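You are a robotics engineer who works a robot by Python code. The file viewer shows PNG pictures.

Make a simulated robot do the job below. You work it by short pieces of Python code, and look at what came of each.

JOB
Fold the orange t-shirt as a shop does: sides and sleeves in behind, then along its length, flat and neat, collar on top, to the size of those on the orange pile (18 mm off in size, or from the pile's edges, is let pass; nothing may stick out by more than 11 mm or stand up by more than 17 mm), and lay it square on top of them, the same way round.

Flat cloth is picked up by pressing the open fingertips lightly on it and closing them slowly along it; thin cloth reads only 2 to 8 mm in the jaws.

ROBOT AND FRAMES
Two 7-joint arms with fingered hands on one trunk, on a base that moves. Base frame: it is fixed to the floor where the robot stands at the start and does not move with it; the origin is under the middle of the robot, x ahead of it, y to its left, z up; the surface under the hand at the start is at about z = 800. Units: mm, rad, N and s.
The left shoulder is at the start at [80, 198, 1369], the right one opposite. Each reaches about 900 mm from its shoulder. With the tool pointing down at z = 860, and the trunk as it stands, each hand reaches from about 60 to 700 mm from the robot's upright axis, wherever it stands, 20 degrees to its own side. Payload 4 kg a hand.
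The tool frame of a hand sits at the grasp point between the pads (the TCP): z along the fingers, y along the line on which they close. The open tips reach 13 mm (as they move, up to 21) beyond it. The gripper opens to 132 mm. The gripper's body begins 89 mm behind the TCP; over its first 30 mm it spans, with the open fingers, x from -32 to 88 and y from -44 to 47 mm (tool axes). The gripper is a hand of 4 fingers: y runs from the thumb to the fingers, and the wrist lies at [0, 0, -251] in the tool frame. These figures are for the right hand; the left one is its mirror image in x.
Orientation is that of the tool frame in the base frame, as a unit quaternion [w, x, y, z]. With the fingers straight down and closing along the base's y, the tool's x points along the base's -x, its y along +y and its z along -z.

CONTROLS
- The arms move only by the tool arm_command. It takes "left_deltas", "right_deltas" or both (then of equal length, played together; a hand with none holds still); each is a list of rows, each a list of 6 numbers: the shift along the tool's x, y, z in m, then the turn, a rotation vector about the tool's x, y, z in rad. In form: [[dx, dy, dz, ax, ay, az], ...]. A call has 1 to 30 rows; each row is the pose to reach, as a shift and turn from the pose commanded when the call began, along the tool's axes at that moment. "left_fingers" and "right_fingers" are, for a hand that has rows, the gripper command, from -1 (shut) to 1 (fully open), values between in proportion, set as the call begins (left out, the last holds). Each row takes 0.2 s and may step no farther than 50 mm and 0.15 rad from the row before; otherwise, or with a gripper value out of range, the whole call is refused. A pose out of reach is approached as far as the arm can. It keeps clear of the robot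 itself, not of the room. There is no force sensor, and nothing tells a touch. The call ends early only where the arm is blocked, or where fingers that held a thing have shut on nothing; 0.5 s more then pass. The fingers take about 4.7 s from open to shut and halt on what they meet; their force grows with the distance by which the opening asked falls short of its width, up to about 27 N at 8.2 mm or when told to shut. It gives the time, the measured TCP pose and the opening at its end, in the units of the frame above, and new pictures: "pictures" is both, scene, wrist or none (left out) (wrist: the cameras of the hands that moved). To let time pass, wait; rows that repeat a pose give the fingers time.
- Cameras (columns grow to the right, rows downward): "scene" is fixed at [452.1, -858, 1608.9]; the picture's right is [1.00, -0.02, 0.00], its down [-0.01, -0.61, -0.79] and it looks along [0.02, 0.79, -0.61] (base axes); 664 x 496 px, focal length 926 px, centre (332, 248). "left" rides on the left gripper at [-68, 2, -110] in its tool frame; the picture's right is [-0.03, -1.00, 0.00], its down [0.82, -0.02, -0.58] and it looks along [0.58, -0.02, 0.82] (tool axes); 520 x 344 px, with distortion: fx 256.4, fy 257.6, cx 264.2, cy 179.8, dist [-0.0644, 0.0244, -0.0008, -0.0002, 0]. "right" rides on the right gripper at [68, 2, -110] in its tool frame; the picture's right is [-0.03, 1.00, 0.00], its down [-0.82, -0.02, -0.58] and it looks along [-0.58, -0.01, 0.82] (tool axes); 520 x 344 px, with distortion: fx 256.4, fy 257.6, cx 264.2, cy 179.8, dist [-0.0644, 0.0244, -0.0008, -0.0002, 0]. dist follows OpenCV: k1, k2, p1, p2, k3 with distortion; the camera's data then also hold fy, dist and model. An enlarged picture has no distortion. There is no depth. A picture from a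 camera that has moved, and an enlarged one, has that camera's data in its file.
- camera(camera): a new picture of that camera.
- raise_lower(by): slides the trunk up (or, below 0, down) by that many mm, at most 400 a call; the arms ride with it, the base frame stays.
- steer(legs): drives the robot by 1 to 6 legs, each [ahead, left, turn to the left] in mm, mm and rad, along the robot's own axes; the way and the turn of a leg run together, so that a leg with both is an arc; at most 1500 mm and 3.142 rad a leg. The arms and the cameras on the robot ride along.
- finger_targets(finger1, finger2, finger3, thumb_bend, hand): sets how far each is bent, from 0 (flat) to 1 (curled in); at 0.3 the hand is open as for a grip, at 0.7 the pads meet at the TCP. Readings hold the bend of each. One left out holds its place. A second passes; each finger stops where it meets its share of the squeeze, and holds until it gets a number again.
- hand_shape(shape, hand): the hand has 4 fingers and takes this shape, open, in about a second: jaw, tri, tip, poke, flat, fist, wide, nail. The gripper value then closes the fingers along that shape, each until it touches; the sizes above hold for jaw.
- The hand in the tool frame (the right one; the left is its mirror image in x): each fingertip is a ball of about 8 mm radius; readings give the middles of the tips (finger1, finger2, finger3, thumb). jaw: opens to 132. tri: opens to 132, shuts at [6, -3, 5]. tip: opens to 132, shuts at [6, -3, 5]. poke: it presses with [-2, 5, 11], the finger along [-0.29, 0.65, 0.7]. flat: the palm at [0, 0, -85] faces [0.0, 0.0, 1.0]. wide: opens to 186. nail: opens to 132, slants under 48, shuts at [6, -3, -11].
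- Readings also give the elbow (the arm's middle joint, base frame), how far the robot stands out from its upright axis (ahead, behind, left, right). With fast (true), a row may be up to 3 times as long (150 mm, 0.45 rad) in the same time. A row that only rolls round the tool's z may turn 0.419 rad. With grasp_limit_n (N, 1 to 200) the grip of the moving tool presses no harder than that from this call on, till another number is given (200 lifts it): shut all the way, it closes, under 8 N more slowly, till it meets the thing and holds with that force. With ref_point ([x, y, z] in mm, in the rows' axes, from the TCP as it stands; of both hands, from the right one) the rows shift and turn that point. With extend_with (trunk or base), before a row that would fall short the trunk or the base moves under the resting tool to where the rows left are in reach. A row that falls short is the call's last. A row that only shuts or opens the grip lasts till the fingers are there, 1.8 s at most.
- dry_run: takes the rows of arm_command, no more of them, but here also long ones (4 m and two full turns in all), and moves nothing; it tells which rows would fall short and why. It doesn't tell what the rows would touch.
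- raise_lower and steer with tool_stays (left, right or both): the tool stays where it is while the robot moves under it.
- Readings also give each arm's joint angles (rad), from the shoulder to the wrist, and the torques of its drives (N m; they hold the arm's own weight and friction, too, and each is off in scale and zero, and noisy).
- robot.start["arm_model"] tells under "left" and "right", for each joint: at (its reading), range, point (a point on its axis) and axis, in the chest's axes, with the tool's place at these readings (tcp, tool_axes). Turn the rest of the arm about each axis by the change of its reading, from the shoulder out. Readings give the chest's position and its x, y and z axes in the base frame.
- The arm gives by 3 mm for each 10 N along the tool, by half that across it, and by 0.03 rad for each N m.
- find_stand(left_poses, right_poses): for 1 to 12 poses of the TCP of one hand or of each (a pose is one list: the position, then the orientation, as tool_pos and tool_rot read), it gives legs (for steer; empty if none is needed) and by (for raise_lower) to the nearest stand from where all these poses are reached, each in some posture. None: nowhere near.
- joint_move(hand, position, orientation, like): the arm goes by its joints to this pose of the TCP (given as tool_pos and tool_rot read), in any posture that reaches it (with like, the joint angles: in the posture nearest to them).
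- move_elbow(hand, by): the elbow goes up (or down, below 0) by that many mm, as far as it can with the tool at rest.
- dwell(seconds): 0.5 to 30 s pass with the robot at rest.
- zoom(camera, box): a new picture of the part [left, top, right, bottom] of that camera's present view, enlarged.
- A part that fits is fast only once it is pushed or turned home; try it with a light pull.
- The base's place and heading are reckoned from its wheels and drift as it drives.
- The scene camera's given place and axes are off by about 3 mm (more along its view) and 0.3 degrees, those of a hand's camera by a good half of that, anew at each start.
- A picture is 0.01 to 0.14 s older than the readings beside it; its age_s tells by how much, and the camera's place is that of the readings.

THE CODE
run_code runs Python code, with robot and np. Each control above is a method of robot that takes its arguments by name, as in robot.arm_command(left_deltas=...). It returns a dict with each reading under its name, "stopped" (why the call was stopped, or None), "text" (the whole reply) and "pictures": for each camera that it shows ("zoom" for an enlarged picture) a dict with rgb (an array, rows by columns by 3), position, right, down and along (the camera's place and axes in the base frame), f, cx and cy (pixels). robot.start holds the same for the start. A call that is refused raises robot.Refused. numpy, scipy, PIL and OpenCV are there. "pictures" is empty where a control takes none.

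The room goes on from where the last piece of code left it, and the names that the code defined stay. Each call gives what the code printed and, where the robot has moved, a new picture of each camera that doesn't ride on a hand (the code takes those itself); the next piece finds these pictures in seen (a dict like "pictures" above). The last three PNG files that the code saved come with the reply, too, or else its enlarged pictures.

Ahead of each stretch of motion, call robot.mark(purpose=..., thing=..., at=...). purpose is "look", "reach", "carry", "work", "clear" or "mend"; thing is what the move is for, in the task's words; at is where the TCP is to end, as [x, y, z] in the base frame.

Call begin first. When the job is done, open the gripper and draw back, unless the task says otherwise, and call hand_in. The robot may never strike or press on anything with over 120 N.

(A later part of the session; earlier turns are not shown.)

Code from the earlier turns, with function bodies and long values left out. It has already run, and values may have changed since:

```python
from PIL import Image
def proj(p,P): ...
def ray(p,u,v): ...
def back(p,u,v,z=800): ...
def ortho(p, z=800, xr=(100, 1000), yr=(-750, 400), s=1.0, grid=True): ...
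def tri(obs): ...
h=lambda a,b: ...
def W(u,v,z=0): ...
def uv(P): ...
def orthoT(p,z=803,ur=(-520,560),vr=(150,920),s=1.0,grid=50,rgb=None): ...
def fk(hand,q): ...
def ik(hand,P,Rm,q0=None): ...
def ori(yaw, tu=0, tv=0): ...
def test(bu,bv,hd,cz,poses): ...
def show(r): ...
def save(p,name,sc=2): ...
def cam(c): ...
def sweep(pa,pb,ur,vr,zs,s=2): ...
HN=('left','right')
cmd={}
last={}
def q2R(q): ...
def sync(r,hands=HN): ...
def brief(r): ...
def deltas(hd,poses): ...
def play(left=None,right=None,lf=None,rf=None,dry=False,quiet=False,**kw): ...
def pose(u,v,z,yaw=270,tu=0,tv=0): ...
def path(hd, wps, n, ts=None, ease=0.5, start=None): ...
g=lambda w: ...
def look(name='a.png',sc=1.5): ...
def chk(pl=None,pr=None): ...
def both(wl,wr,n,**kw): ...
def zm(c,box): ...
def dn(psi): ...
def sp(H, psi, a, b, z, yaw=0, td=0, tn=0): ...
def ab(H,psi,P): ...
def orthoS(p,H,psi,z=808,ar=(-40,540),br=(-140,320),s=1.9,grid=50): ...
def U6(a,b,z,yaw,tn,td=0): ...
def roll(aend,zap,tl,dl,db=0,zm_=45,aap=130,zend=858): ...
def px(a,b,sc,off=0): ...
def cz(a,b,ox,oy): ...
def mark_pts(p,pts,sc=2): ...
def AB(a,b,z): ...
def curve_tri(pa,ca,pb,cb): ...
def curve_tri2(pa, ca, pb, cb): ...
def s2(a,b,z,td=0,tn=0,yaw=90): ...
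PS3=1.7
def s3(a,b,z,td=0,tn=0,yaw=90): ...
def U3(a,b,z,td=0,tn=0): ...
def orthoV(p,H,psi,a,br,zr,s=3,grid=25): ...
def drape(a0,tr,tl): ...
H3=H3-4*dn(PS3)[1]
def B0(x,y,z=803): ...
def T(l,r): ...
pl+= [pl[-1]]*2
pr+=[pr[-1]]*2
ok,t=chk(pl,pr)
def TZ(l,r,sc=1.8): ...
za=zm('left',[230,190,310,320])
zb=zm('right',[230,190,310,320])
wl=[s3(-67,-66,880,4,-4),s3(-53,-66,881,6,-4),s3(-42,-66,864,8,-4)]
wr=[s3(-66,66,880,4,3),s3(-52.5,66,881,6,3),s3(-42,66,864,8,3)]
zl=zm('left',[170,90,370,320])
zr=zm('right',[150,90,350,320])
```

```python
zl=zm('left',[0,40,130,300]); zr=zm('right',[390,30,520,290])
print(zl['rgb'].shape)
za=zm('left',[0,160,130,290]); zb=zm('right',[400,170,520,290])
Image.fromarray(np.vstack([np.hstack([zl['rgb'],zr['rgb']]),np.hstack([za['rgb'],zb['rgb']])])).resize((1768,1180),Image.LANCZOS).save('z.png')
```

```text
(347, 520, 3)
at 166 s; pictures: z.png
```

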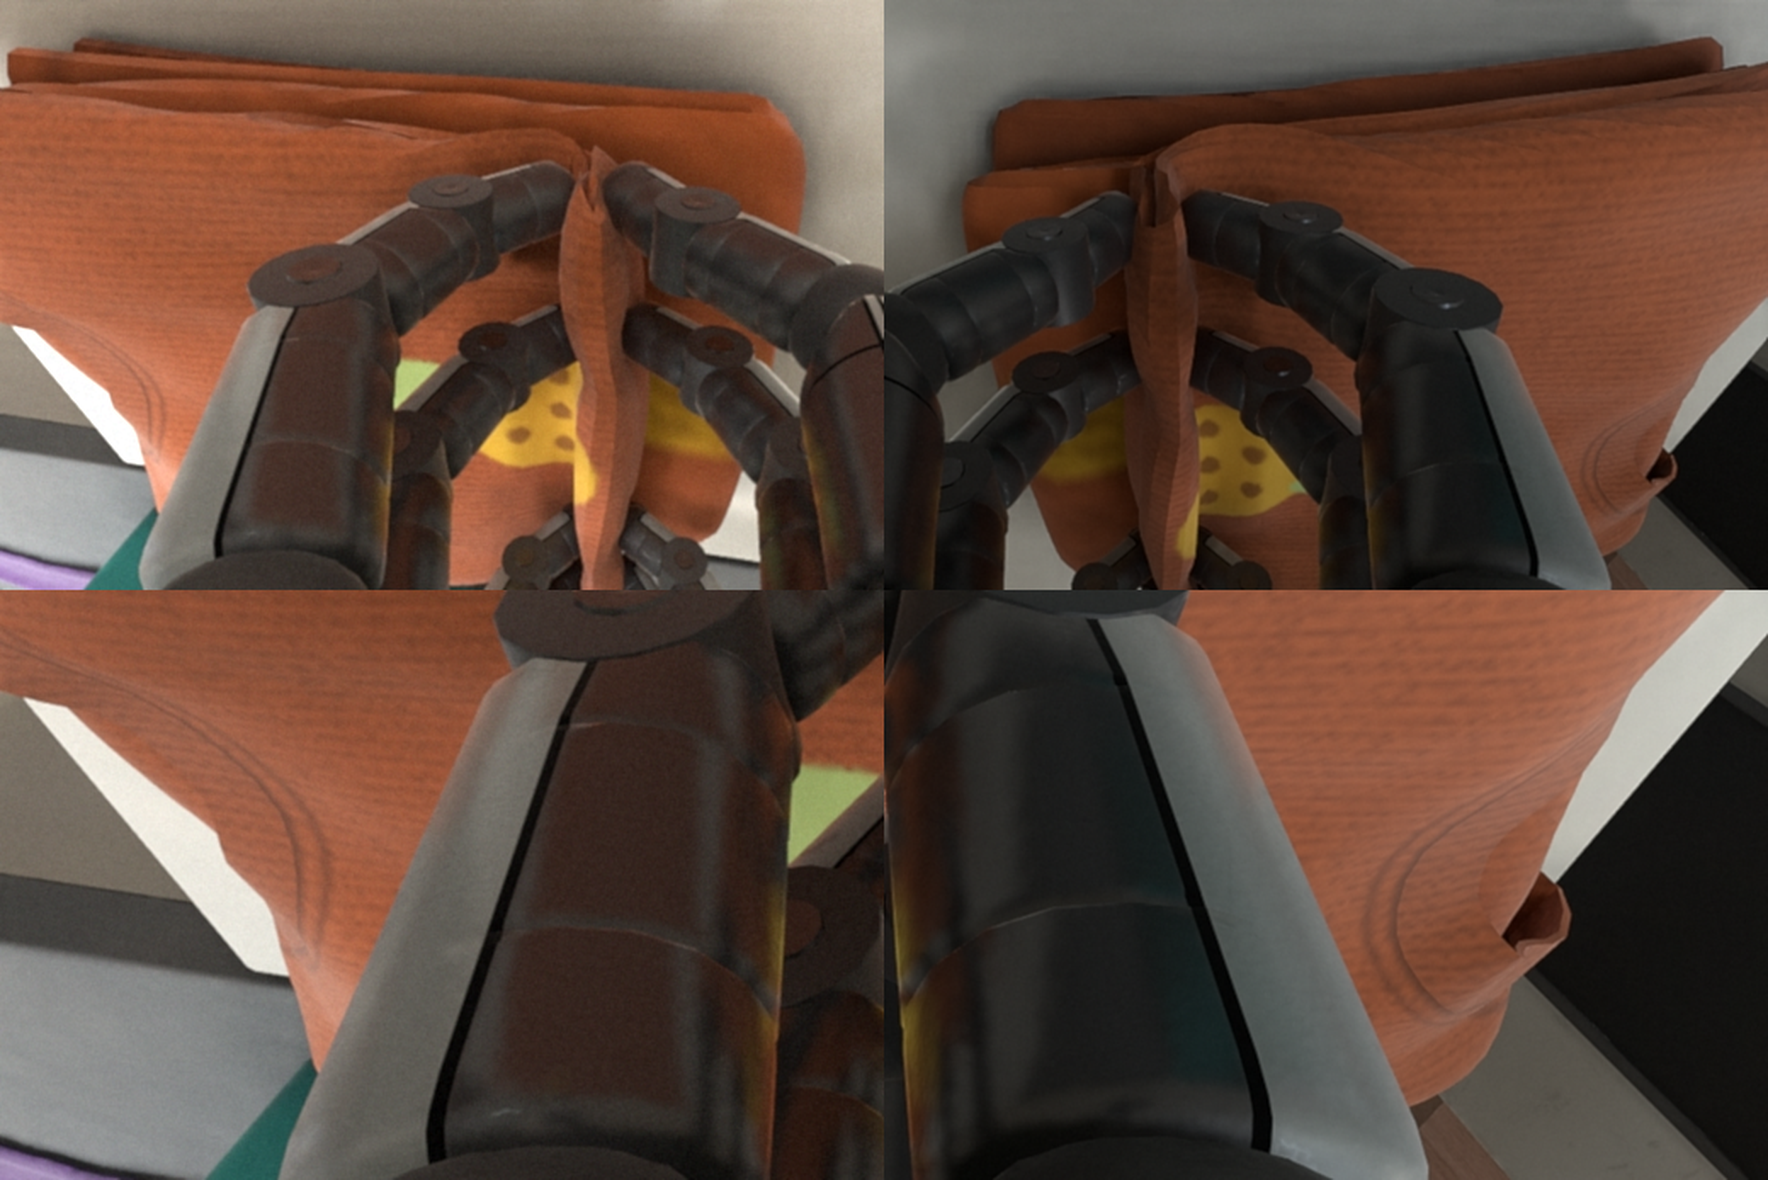

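```python
robot.mark(purpose='clear',thing='fold of the orange t-shirt (lay it over flat and let go)',at=s3(-45,-66,1000,10,-4)[0].round().tolist())
wl=[s3(-22,-66,868,8,-4),s3(-2,-66,877,8,-4),s3(0,-66,905,8,-4),s3(-45,-66,1000,10,-4)]
wr=[s3(-22,66,868,8,3),s3(-2,66,877,8,3),s3(0,66,905,8,3),s3(-45,66,1000,10,3)]
r=both(wl,wr,18,ts=[7,11,13,18],ease=0.1,lf=g(58),rf=g(58))
L,R=look('c6.png'); L39,R39=L,R
ims=[np.rot90(orthoS(p,H3,PS3,852,(-310,40),(-140,140),2.4,20),-1) for p in (L,R)]
Image.fromarray(np.hstack(ims)).save('o.png')
```

```text
t 170.5 stopped None chest [66.3, -37.5, 1390.5]
left uvz [-167.2  543.4  999. ] err [-0.9  0.4 -1. ] rot [ 0.001  0.001 -0.003] w 58.8 tips [[-18.2, 37.1, 4.8], [18.3, 37.1, 4.6], [17.9, -36.1, 4.6], [-19.5, -36.9, 5.0]] 
   q [-0.274, -0.021, 1.122, 0.812, 2.215, 2.651, -0.342] tq [0.92, 12.98, 13.5, 6.07, 0.03, 0.3, -0.08]
right uvz [-298.7  547.   999.4] err [-0.4  0.1 -0.6] rot [ 0.001  0.002 -0.006] w 58.2 tips [[17.5, 37.2, 4.8], [-18.4, 36.8, 5.0], [-17.7, -36.8, 4.7], [17.5, -37.0, 4.9]] 
   q [-0.234, 0.311, 0.918, 0.592, 2.047, 2.662, -1.297] tq [-0.52, 16.76, 13.83, 6.86, -0.13, 0.06, -0.03]
at 171 s; pictures: scene, c6.png, o.png
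```

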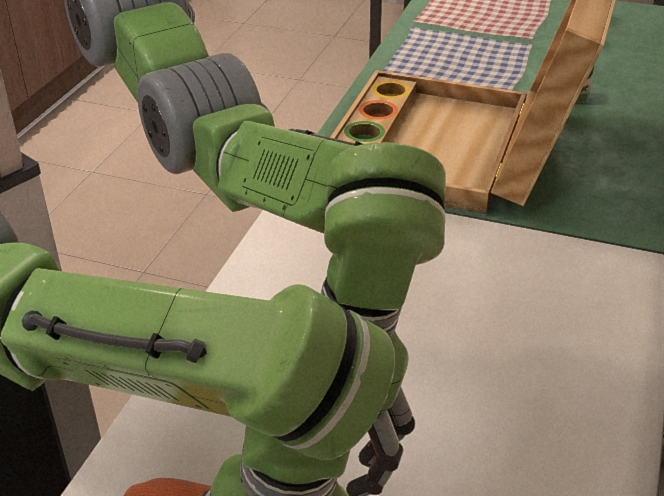

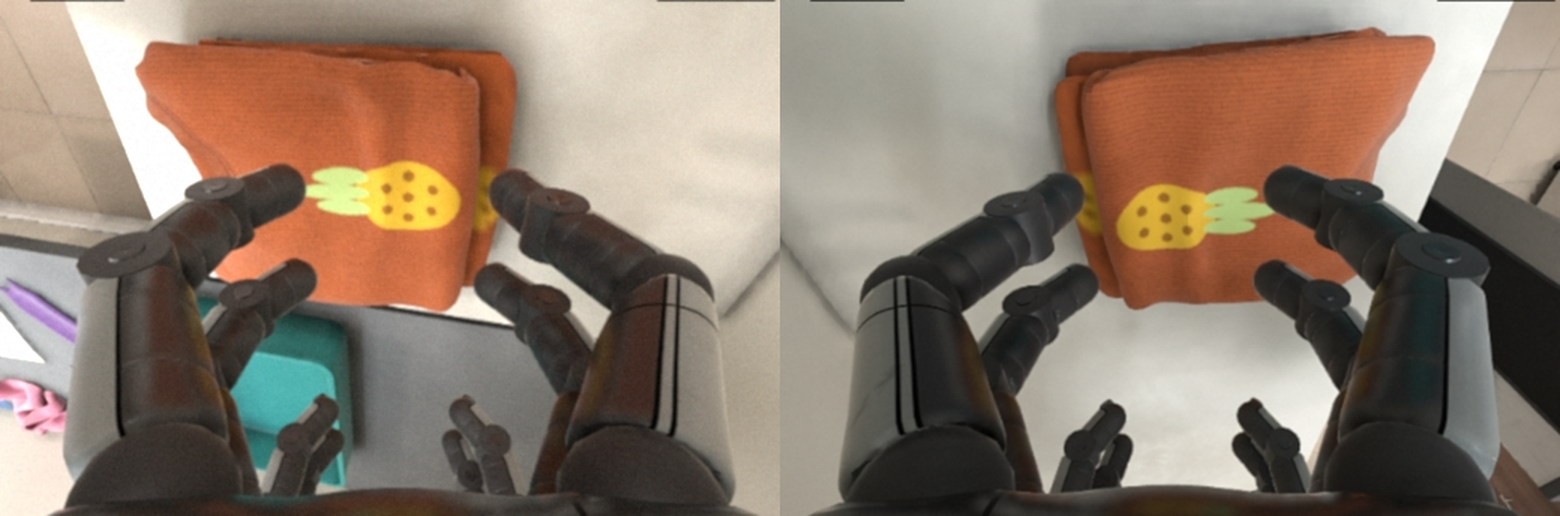

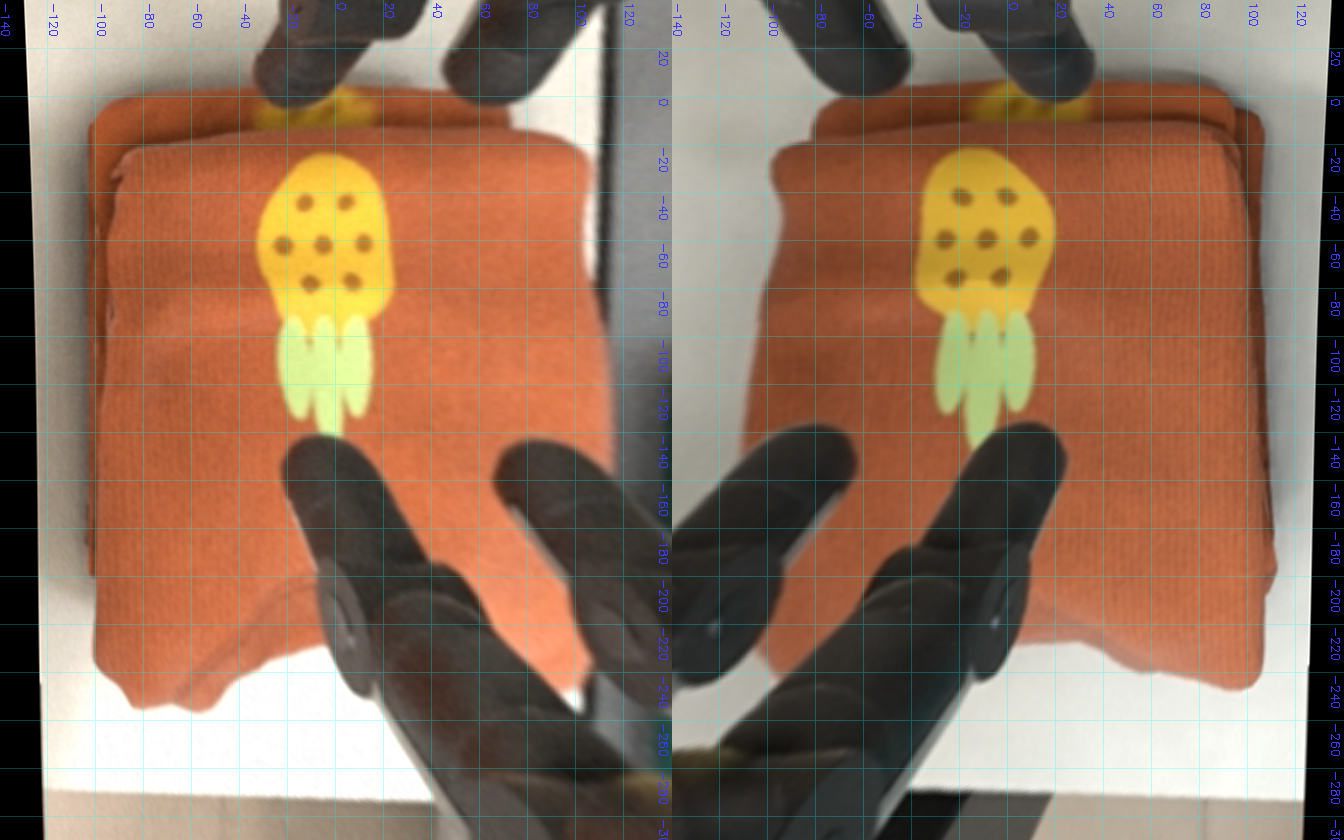

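```python
def T(l,r): 
    X,res=tri([(L,px(*l,1.5)),(R,px(*r,1.5,520))]); return ab(H3,PS3,X),res
print('pine bottom',T((459,202),(1117,224)))
print('dots',T((432,190),(1142,233)),T((431,211),(1145,210)))
print('mid row',T((408,177),(1167,238)),T((408,197),(1166,218)),T((408,217),(1165,198)))
print('top row',T((386,189),(1186,228)),T((388,208),(1186,209)))
za=zm('left',[80,10,230,110]); zb=zm('right',[290,5,450,105])
zc=zm('left',[215,10,365,110]); zd=zm('right',[165,10,315,110])
Image.fromarray(np.vstack([np.hstack([za['rgb'],zc['rgb']]),np.hstack([zd['rgb'],zb['rgb']])])).resize((1768,1180),Image.LANCZOS).save('z.png')
save(zm('scene',[90,420,250,496]),'zs.png',2)
```

```text
pine bottom (array([-23.5,  -6.9, 855.1]), array([0.9, 0.9]))
dots (array([-42.2, -15.6, 857.9]), array([1.9, 1.9])) (array([-44.1,   2.4, 855.7]), array([0.2, 0.2]))
mid row (array([-60.4, -23.3, 857.2]), array([1.2, 1.2])) (array([-60.4,  -6.8, 855.1]), array([0.9, 0.9])) (array([-60.1,  10. , 855. ]), array([0.6, 0.6]))
top row (array([-75. , -14.4, 860.5]), array([1.4, 1.4])) (array([-74.6,   1.4, 859.4]), array([0.5, 0.5]))
at 171 s; pictures: z.png, zs.png
```

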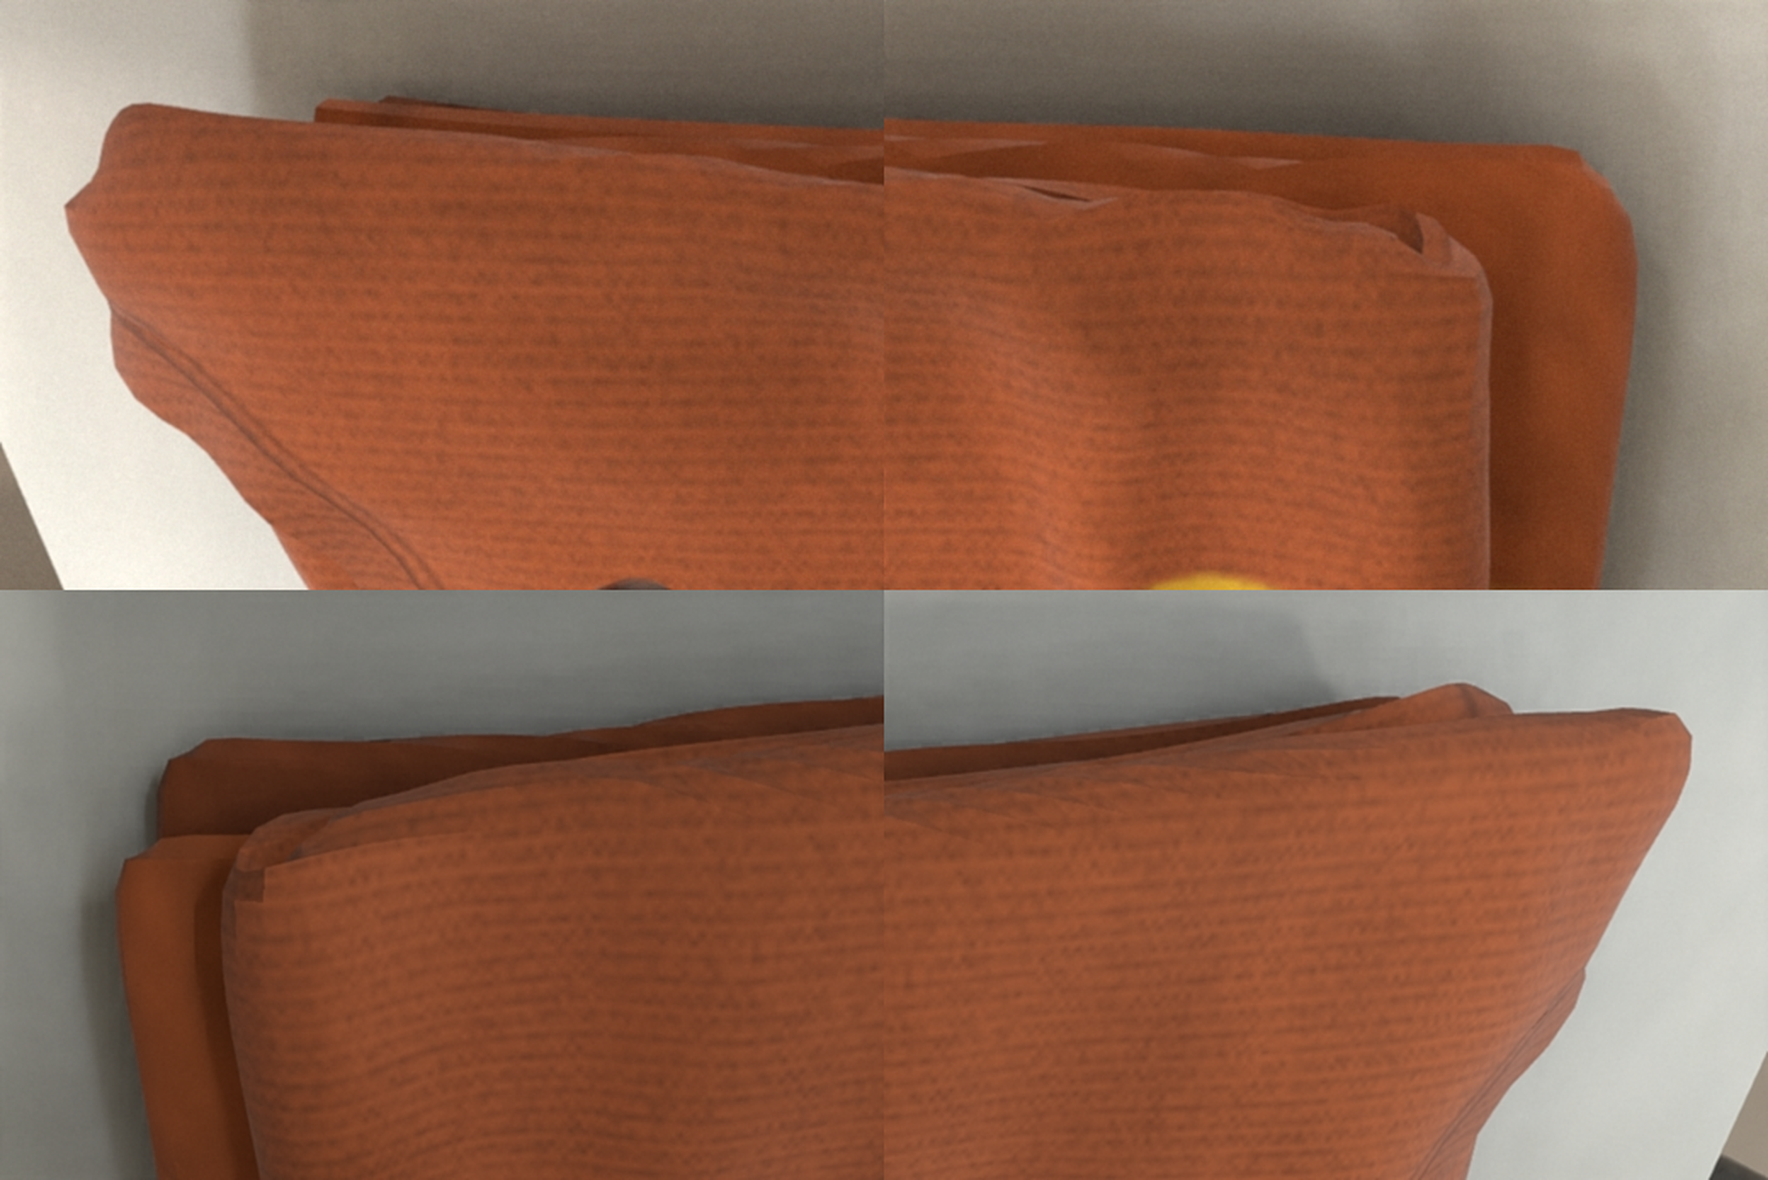

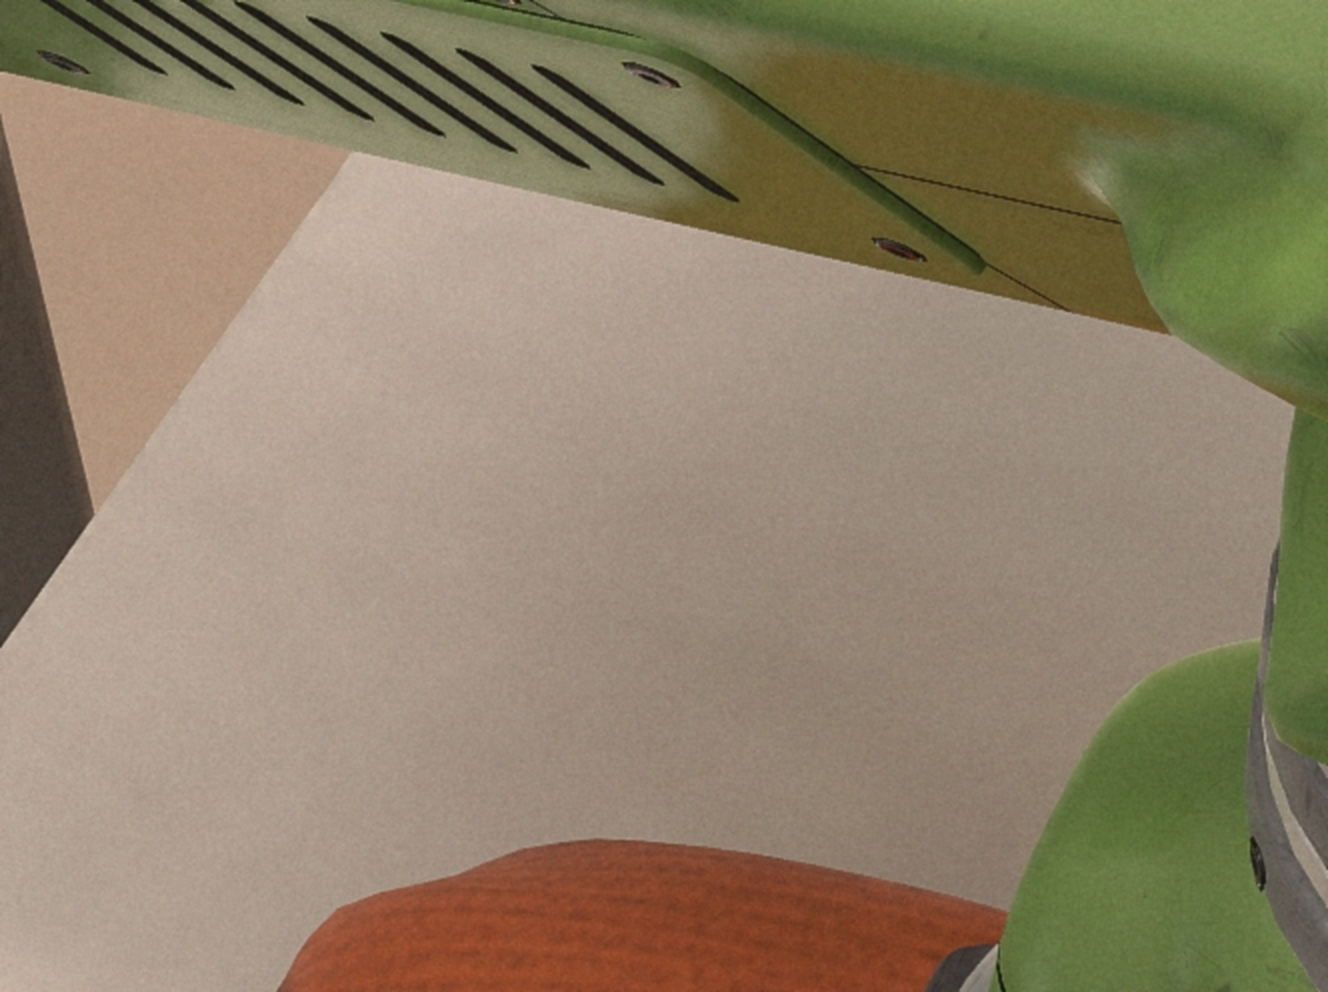

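```python
print('hem seam corner', [ab(H3,PS3,back(zb,341.8,55.9,z)) for z in (842,850)], 'hem end',ab(H3,PS3,back(zb,369,70,845)))
robot.mark(purpose='reach',thing='fold of the orange t-shirt',at=s3(-39,-66,858,3,-4)[0].round().tolist())
wl=[s3(-39,-65,890,3,-4),s3(-39,-65,858,3,-4)]
wr=[s3(-38,66,890,3,3),s3(-38,66,858,3,3)]
r=both(wl,wr,10,ts=[5.5,10],ease=0.6,lf=g(60),rf=g(69))
L,R=look('c7.png')
for hd in HN: print(hd, ab(H3,PS3,np.array(last[hd+'_tool_pos'])), ab(H3,PS3,cmd[hd][0]))
```

```text
hem seam corner [array([-204.9,  110.6,  842. ]), array([-199.4,  111.5,  850. ])] hem end [-213.3  106.8  845. ]
t 172.9 stopped None chest [65.0, -36.3, 1390.6]
left uvz [-167.5  549.3  860.1] err [-0.3  0.4  2.1] rot [ 0.002 -0.002 -0.003] w 60.2 tips [[-18.2, 37.1, 4.8], [17.6, 37.8, 4.5], [17.7, -38.4, 4.8], [-18.7, -38.1, 4.9]] 
   q [-0.307, 0.031, 0.642, 1.005, 2.539, 2.056, 0.049] tq [0.91, 10.55, 10.37, 4.99, -0.06, -0.04, -0.08]
right uvz [-298.8  554.5  860.7] err [-0.7  0.7  2.7] rot [ 0.004 -0.001  0.001] w 69.2 tips [[18.1, 42.9, 5.1], [-18.2, 42.5, 5.2], [-18.5, -42.3, 5.2], [18.6, -43.2, 4.8]] 
   q [-0.227, 0.349, 0.426, 0.831, 2.487, 2.056, -0.892] tq [-0.53, 13.32, 10.0, 5.41, -0.03, -0.17, -0.04]
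left [-38.7 -64.7 860.1] [-39. -65. 858.]
right [-37.4  66.7 860.7] [-38.  66. 858.]
at 173 s; pictures: scene, c7.png
```

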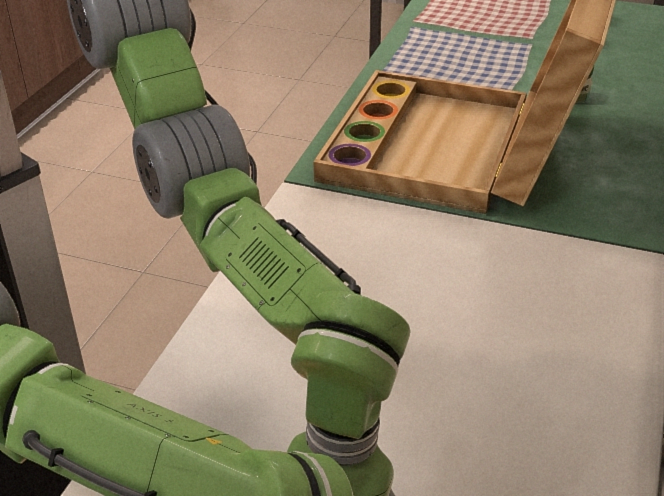

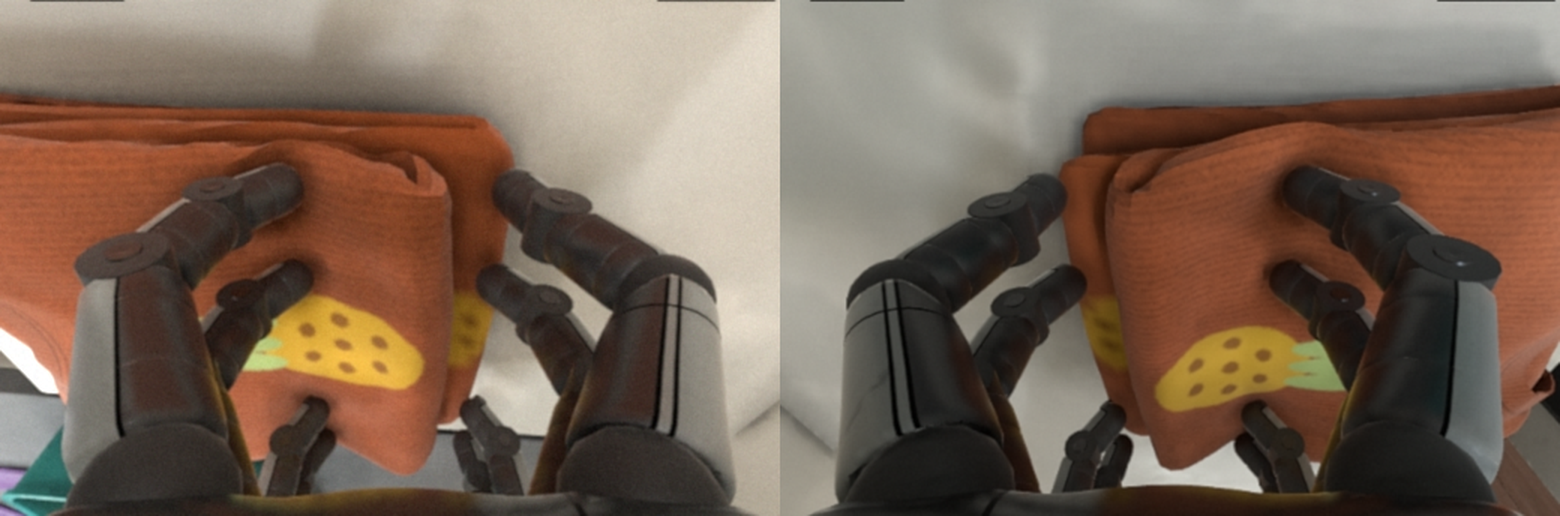

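```python
def T(l,r): 
    X,res=tri([(L,px(*l,1.5)),(R,px(*r,1.5,520))]); return ab(H3,PS3,X),res
print('pine bottom',T((423,373),(1156,396)))
print('dots',T((379,343),(1194,391)),T((381,367),(1196,366)))
print('mid row',T((340,320),(1227,388)),T((344,345),(1228,367)),T((344,367),(1230,344)))
print('top row',T((307,330),(1260,377)),T((312,356),(1263,355)))
print('right corner',T((412,474),(1118,192)),'left corner',T((443,195),(1170,468)))
zl=zm('left',[170,90,370,320]); zr=zm('right',[150,90,350,320])
Image.fromarray(np.hstack([zl['rgb'],zr['rgb']])).resize((1872,625),Image.LANCZOS).save('z.png')
```

```text
pine bottom (array([-25.7,  -7.2, 867. ]), array([0.8, 0.8]))
dots (array([-44. , -16.3, 859.7]), array([1.4, 1.4])) (array([-44.1,   1.4, 858.8]), array([0.6, 0.6]))
mid row (array([-60.9, -23.5, 854.6]), array([1.1, 1.1])) (array([-60.5,  -7.1, 854.2]), array([1.1, 1.1])) (array([-61. ,   9. , 854.1]), array([1.7, 1.7]))
top row (array([-76.3, -16.1, 854.7]), array([0.7, 0.7])) (array([-75.9,   1. , 855.1]), array([0.9, 0.9]))
right corner (array([-23.2,  92.5, 867.2]), array([3.3, 3.3])) left corner (array([-27.1, -87.6, 863.1]), array([1.5, 1.5]))
at 173 s; pictures: z.png
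```

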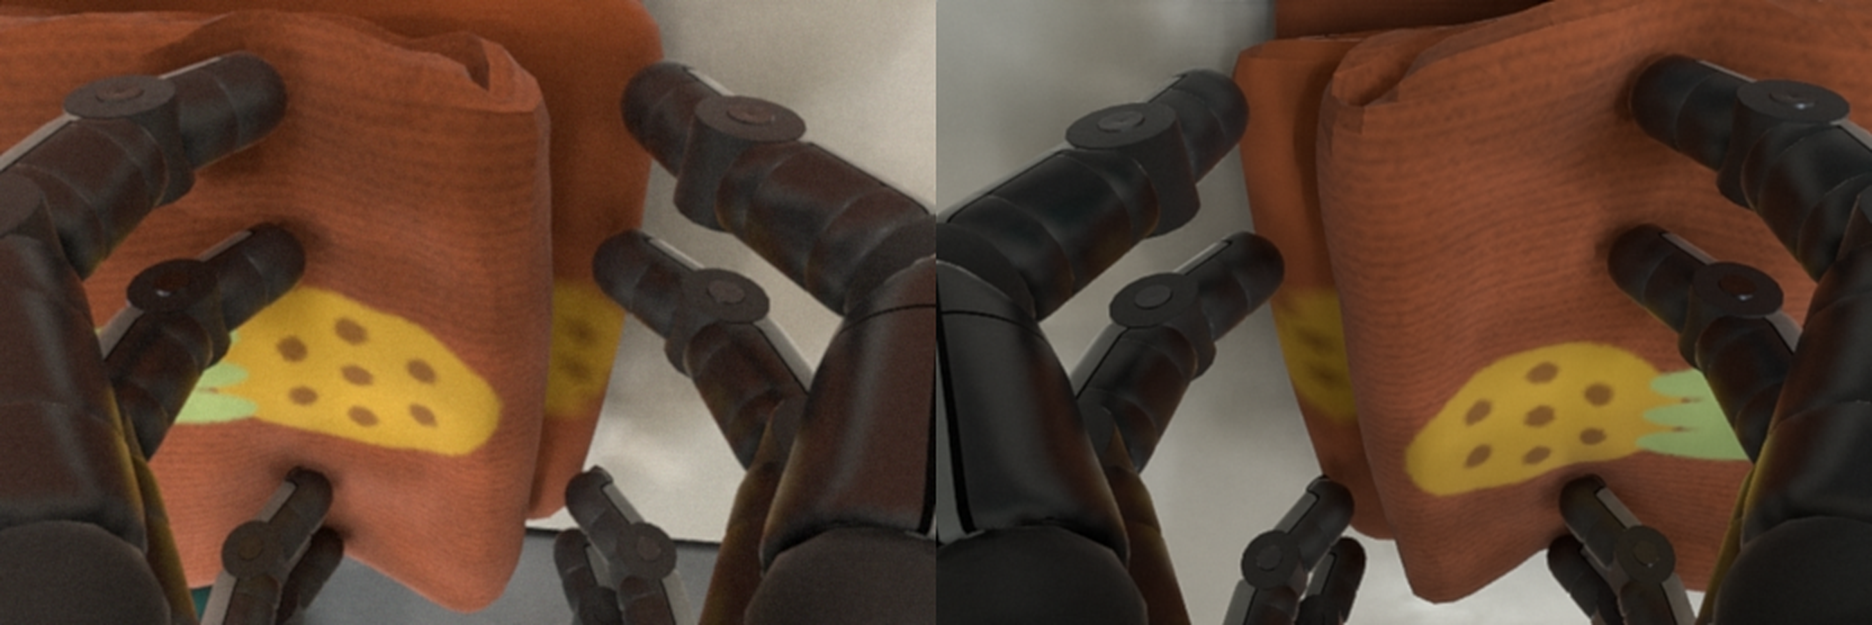

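```python
robot.mark(purpose='work',thing='fold of the orange t-shirt (grip it at the new line)',at=s3(-66,-65,860,3,-4)[0].round().tolist())
pl=path('left',[s3(-65.5,-65,860,3,-4)],11,ease=0); pr=path('right',[s3(-69,66,860.5,3,3)],12,ease=0)
pl+= [pl[-1]]*3; pr+=[pr[-1]]*2
ok,t=chk(pl,pr); print(ok,t)
if ok: r=play(pl,pr,lf=-1,rf=-1)
L,R=look('c8.png')
for hd in HN: print(hd, ab(H3,PS3,np.array(last[hd+'_tool_pos'])), ab(H3,PS3,cmd[hd][0]))
zl=zm('left',[170,90,370,320]); zr=zm('right',[150,90,350,320])
Image.fromarray(np.hstack([zl['rgb'],zr['rgb']])).resize((1872,625),Image.LANCZOS).save('z.png')
```

```text
True 
t 176.2 stopped None chest [64.9, -35.8, 1390.5]
left uvz [-168.7  523.5  862.7] err [-0.8  1.   2.7] rot [-0.004 -0.001 -0.003] w 0.1 tips [[-18.6, 12.0, 6.4], [17.8, 9.5, 5.0], [18.1, -10.2, 4.5], [-19.1, -5.8, 5.7]] 
   q [-0.351, -0.052, 0.679, 1.079, 2.519, 2.086, 0.077] tq [0.07, 7.9, 9.34, 4.73, 0.14, 0.19, -0.06]
right uvz [-299.4  524.4  863.3] err [-0.4  1.6  2.8] rot [-0.006 -0.001  0.002] w 0.0 tips [[18.2, 14.5, 5.4], [-18.6, 15.0, 6.1], [-18.1, -10.8, 5.9], [18.5, -4.8, 6.7]] 
   q [-0.211, 0.185, 0.524, 0.956, 2.445, 2.136, -0.951] tq [0.43, 10.7, 8.65, 4.62, -0.43, -0.19, 0.05]
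left [-64.5 -64.2 862.7] [-65.5 -65.  860. ]
right [-67.5  66.4 863.3] [-69.   66.  860.5]
at 177 s; pictures: scene, c8.png, z.png
```

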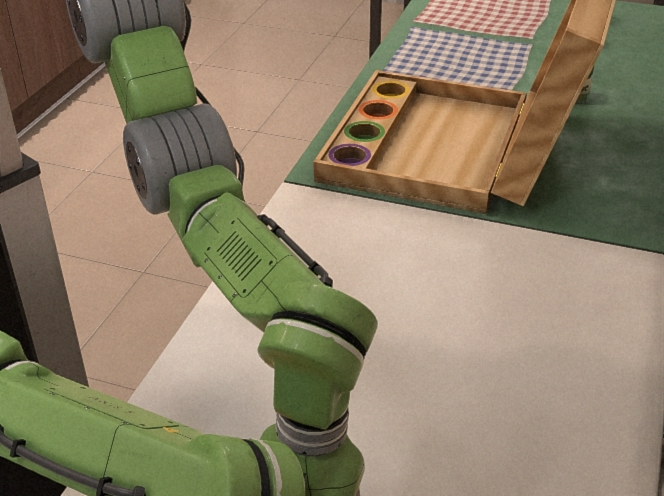

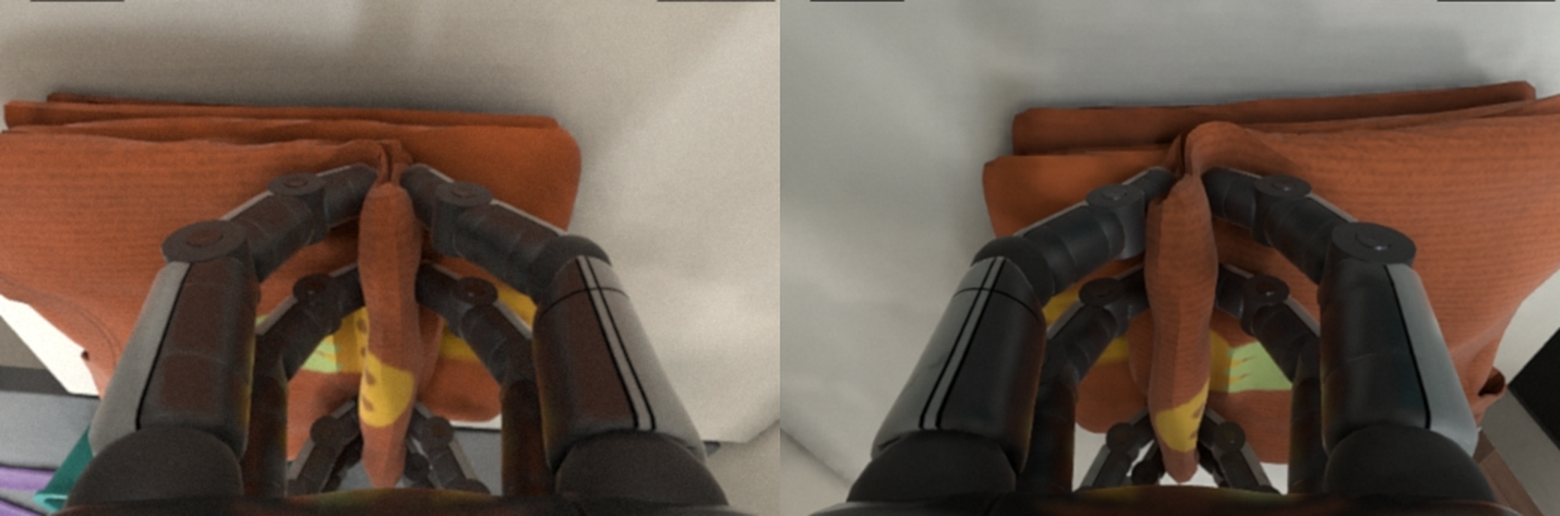

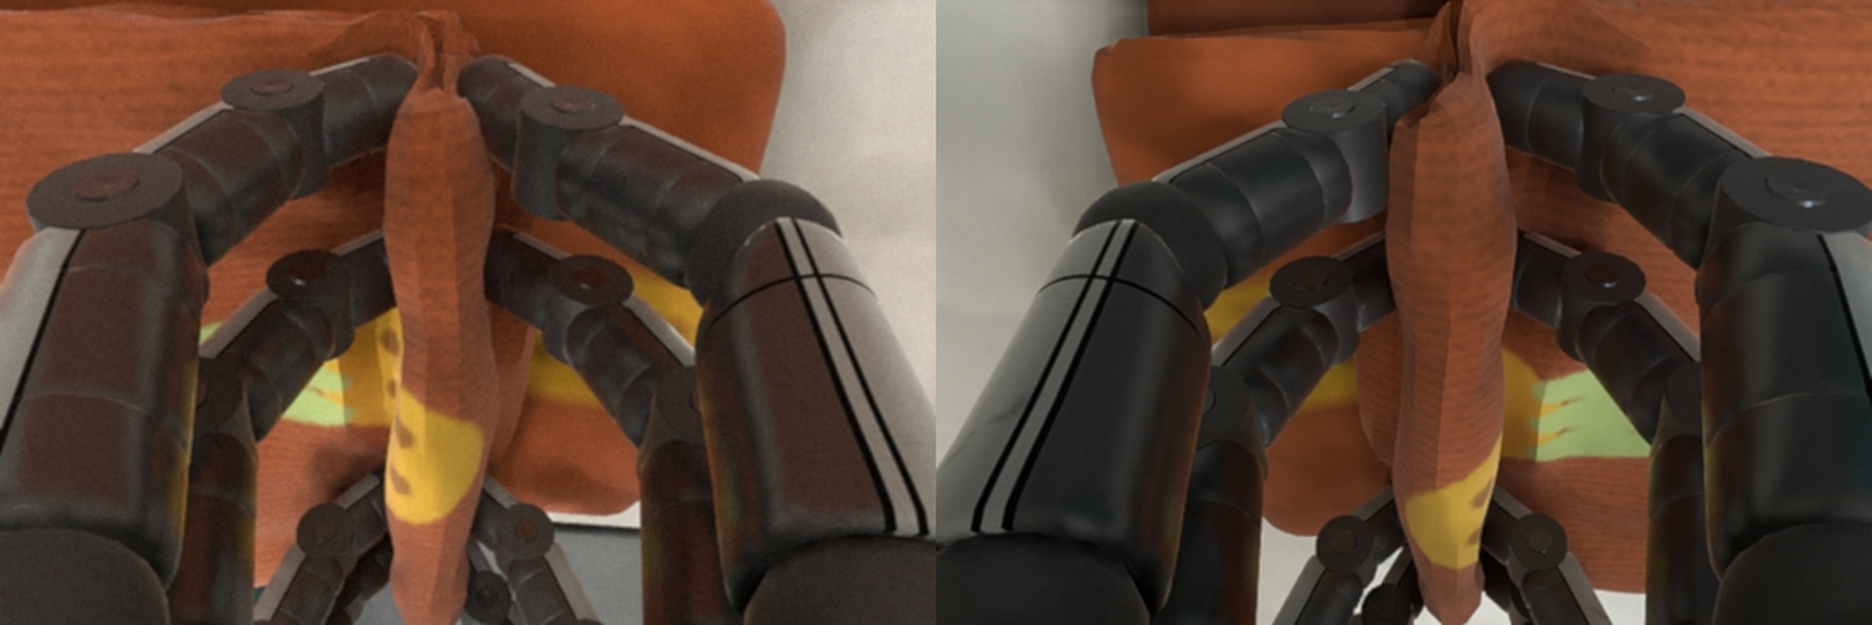

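```python
robot.mark(purpose='carry',thing='orange t-shirt (square on the pile)',at=s3(-26,-69,864,8,-4)[0].round().tolist())
wl=[s3(-63,-65.5,888,4,-4),s3(-50,-67,899,6,-4),s3(-33,-68.5,885,8,-4),s3(-25.5,-69,865,8,-4)]
wr=[s3(-66,65.5,888,4,3),s3(-53,64,899,6,3),s3(-36,62.5,885,8,3),s3(-28,62,865,8,3)]
r=both(wl,wr,12,ts=[3,5.5,8.5,12],ease=0.4)
L,R=look('c9.png')
for hd in HN: print(hd, ab(H3,PS3,np.array(last[hd+'_tool_pos'])), ab(H3,PS3,cmd[hd][0]))
zl=zm('left',[0,40,130,300]); zr=zm('right',[390,30,520,290])
Image.fromarray(np.hstack([zl['rgb'],zr['rgb']])).resize((1872,625),Image.LANCZOS).save('z.png')
```

```text
t 179.2 stopped None chest [66.0, -37.1, 1390.5]
left uvz [-163.4  563.2  866.1] err [-0.7  0.8  1.1] rot [-0.002  0.006 -0.003] w 0.0 tips [[-18.0, 13.0, 5.6], [17.8, 9.5, 5.0], [18.1, -10.2, 4.5], [-18.4, -6.3, 4.8]] 
   q [-0.255, 0.129, 0.62, 0.908, 2.545, 2.129, -0.038] tq [1.12, 11.88, 11.93, 6.37, -0.02, -0.14, -0.01]
right uvz [-293.7  564.1  865.6] err [0.1 0.3 0.6] rot [-0.003  0.002 -0.003] w 0.0 tips [[18.2, 14.5, 5.4], [-18.4, 14.7, 4.8], [-18.5, -7.2, 6.6], [18.1, -4.6, 6.0]] 
   q [-0.244, 0.492, 0.353, 0.707, 2.459, 2.087, -0.888] tq [0.04, 15.74, 12.09, 6.37, -0.11, -0.13, 0.03]
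left [-24.7 -68.3 866.1] [-25.5 -69.  865. ]
right [-27.7  61.9 865.6] [-28.  62. 865.]
at 180 s; pictures: scene, c9.png, z.png
```

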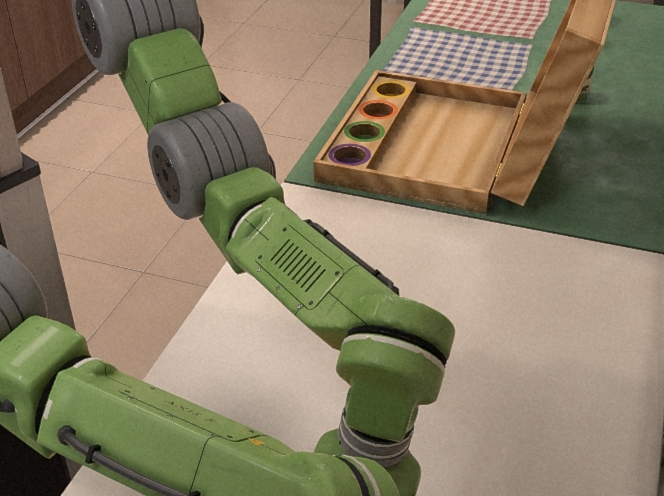

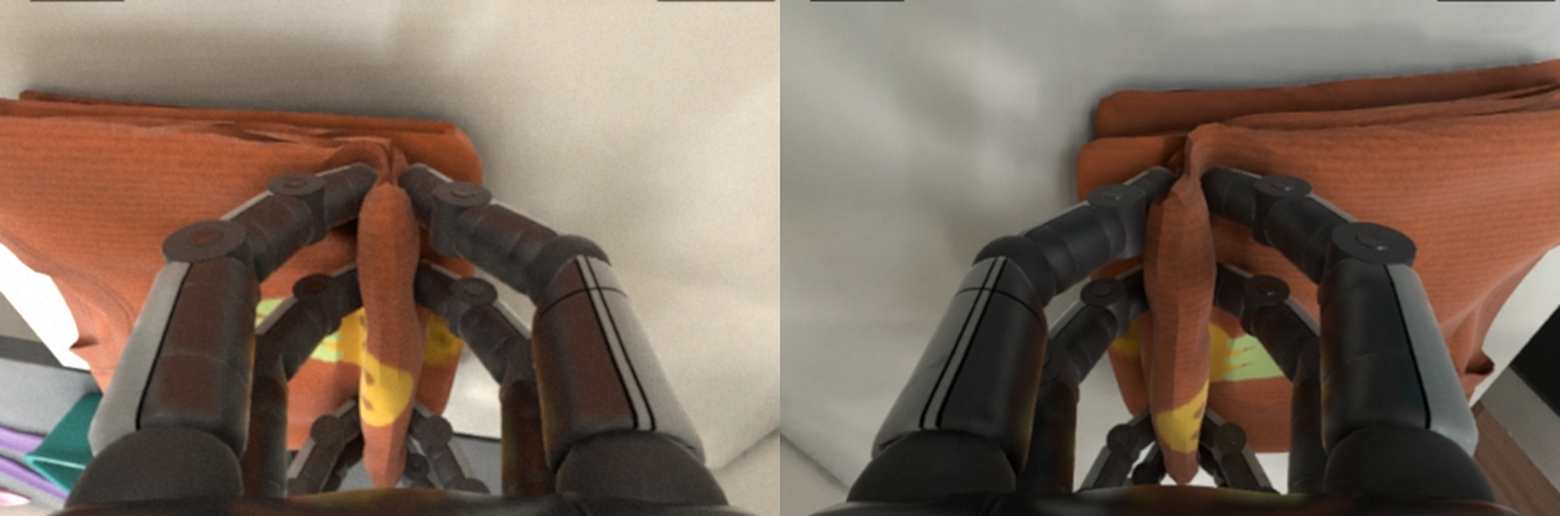

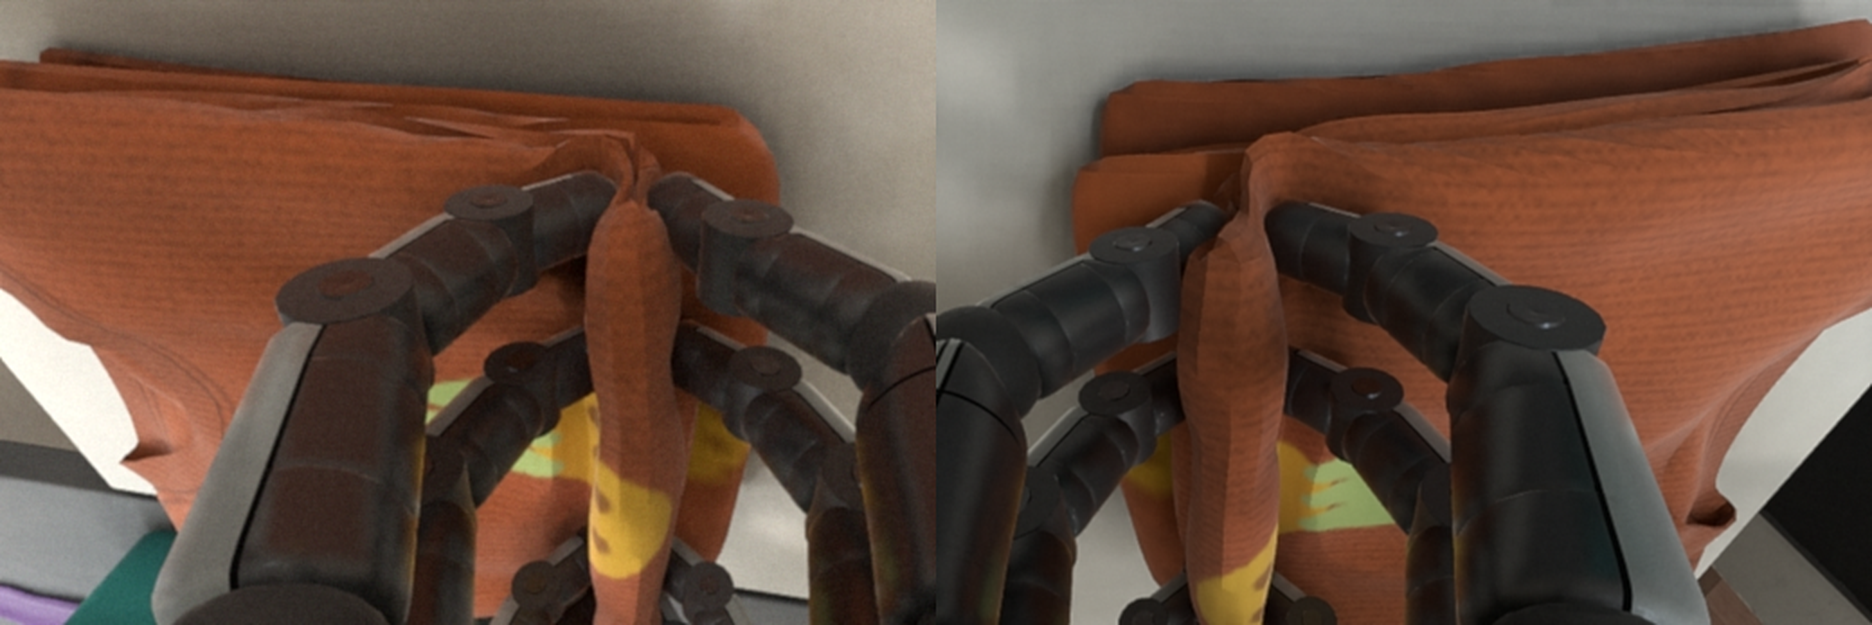

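```python
for z in (840,850,860):
    print(z,'right neck pt',ab(H3,PS3,back(zl,*px(122,462,1.8),z)),'left neck pt',ab(H3,PS3,back(zr,*px(1735,517,1.8,520),z)),'front neckline',ab(H3,PS3,back(zl,*px(222,420,1.8),z)))
print('leaf roots', TZ((563,462),(1336,485)))
```

```text
840 right neck pt [-250.9   59.6  840. ] left neck pt [-253.6  -85.9  840. ] front neckline [-187.7   23.   840. ]
850 right neck pt [-232.5   43.8  850. ] left neck pt [-235.3  -68.9  850. ] front neckline [-174.1   10.   850. ]
860 right neck pt [-214.   28.  860.] left neck pt [-217.   -51.8  860. ] front neckline [-160.5   -3.   860. ]
leaf roots (array([-54.2,  -1.6, 860.1]), array([4.2, 4.2]))
at 180 s; pictures: none, as the robot has not moved
```

```python
robot.mark(purpose='clear',thing='orange t-shirt (lay the fold over and let go)',at=s3(-125,-70,1030,0,-4)[0].round().tolist())
wl=[s3(-6,-69,869,8,-4),s3(27,-69,881,8,-4),s3(28,-69,915,8,-4),s3(-30,-70,990,5,-4),s3(-125,-72,1030,2,-4)]
wr=[s3(-8,62,869,8,3),s3(25,62,881,8,3),s3(26,63,915,8,3),s3(-30,66,990,5,3),s3(-125,70,1030,2,3)]
r=both(wl,wr,24,ts=[7,11.5,14,18.5,24],ease=0.1,lf=1,rf=1)
if r:
    L,R=look('c10.png'); L40,R40=L,R
    ims=[np.rot90(orthoS(p,H3,PS3,852,(-290,40),(-140,140),2.6,20),-1) for p in (L,R)]
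    Image.fromarray(np.hstack(ims)).save('o.png')
```

```text
t 187.5 stopped None chest [65.0, -36.7, 1390.7]
left uvz [-163.5  461.3 1030.4] err [-0.7 -1.5  0.4] rot [0.001 0.004 0.002] w 131.9 tips [[-17.7, 75.2, 4.6], [18.2, 73.2, 5.3], [19.0, -74.3, 6.2], [-19.4, -74.4, 5.2]] 
   q [-0.463, -0.45, 1.445, 1.037, 2.101, 2.662, -0.192] tq [0.57, 7.83, 12.94, 6.39, 0.11, -0.01, 0.0]
right uvz [-305.1  466.  1029.8] err [-0.5 -1.1 -0.2] rot [-0.002  0.001 -0.003] w 130.8 tips [[18.1, 74.1, 4.9], [-18.7, 73.2, 4.8], [-18.2, -73.3, 5.1], [18.4, -74.5, 5.3]] 
   q [-0.171, -0.278, 1.407, 0.862, 1.983, 2.765, -1.438] tq [-0.03, 10.93, 13.34, 6.62, -0.02, -0.06, -0.01]
at 188 s; pictures: scene, c10.png, o.png
```

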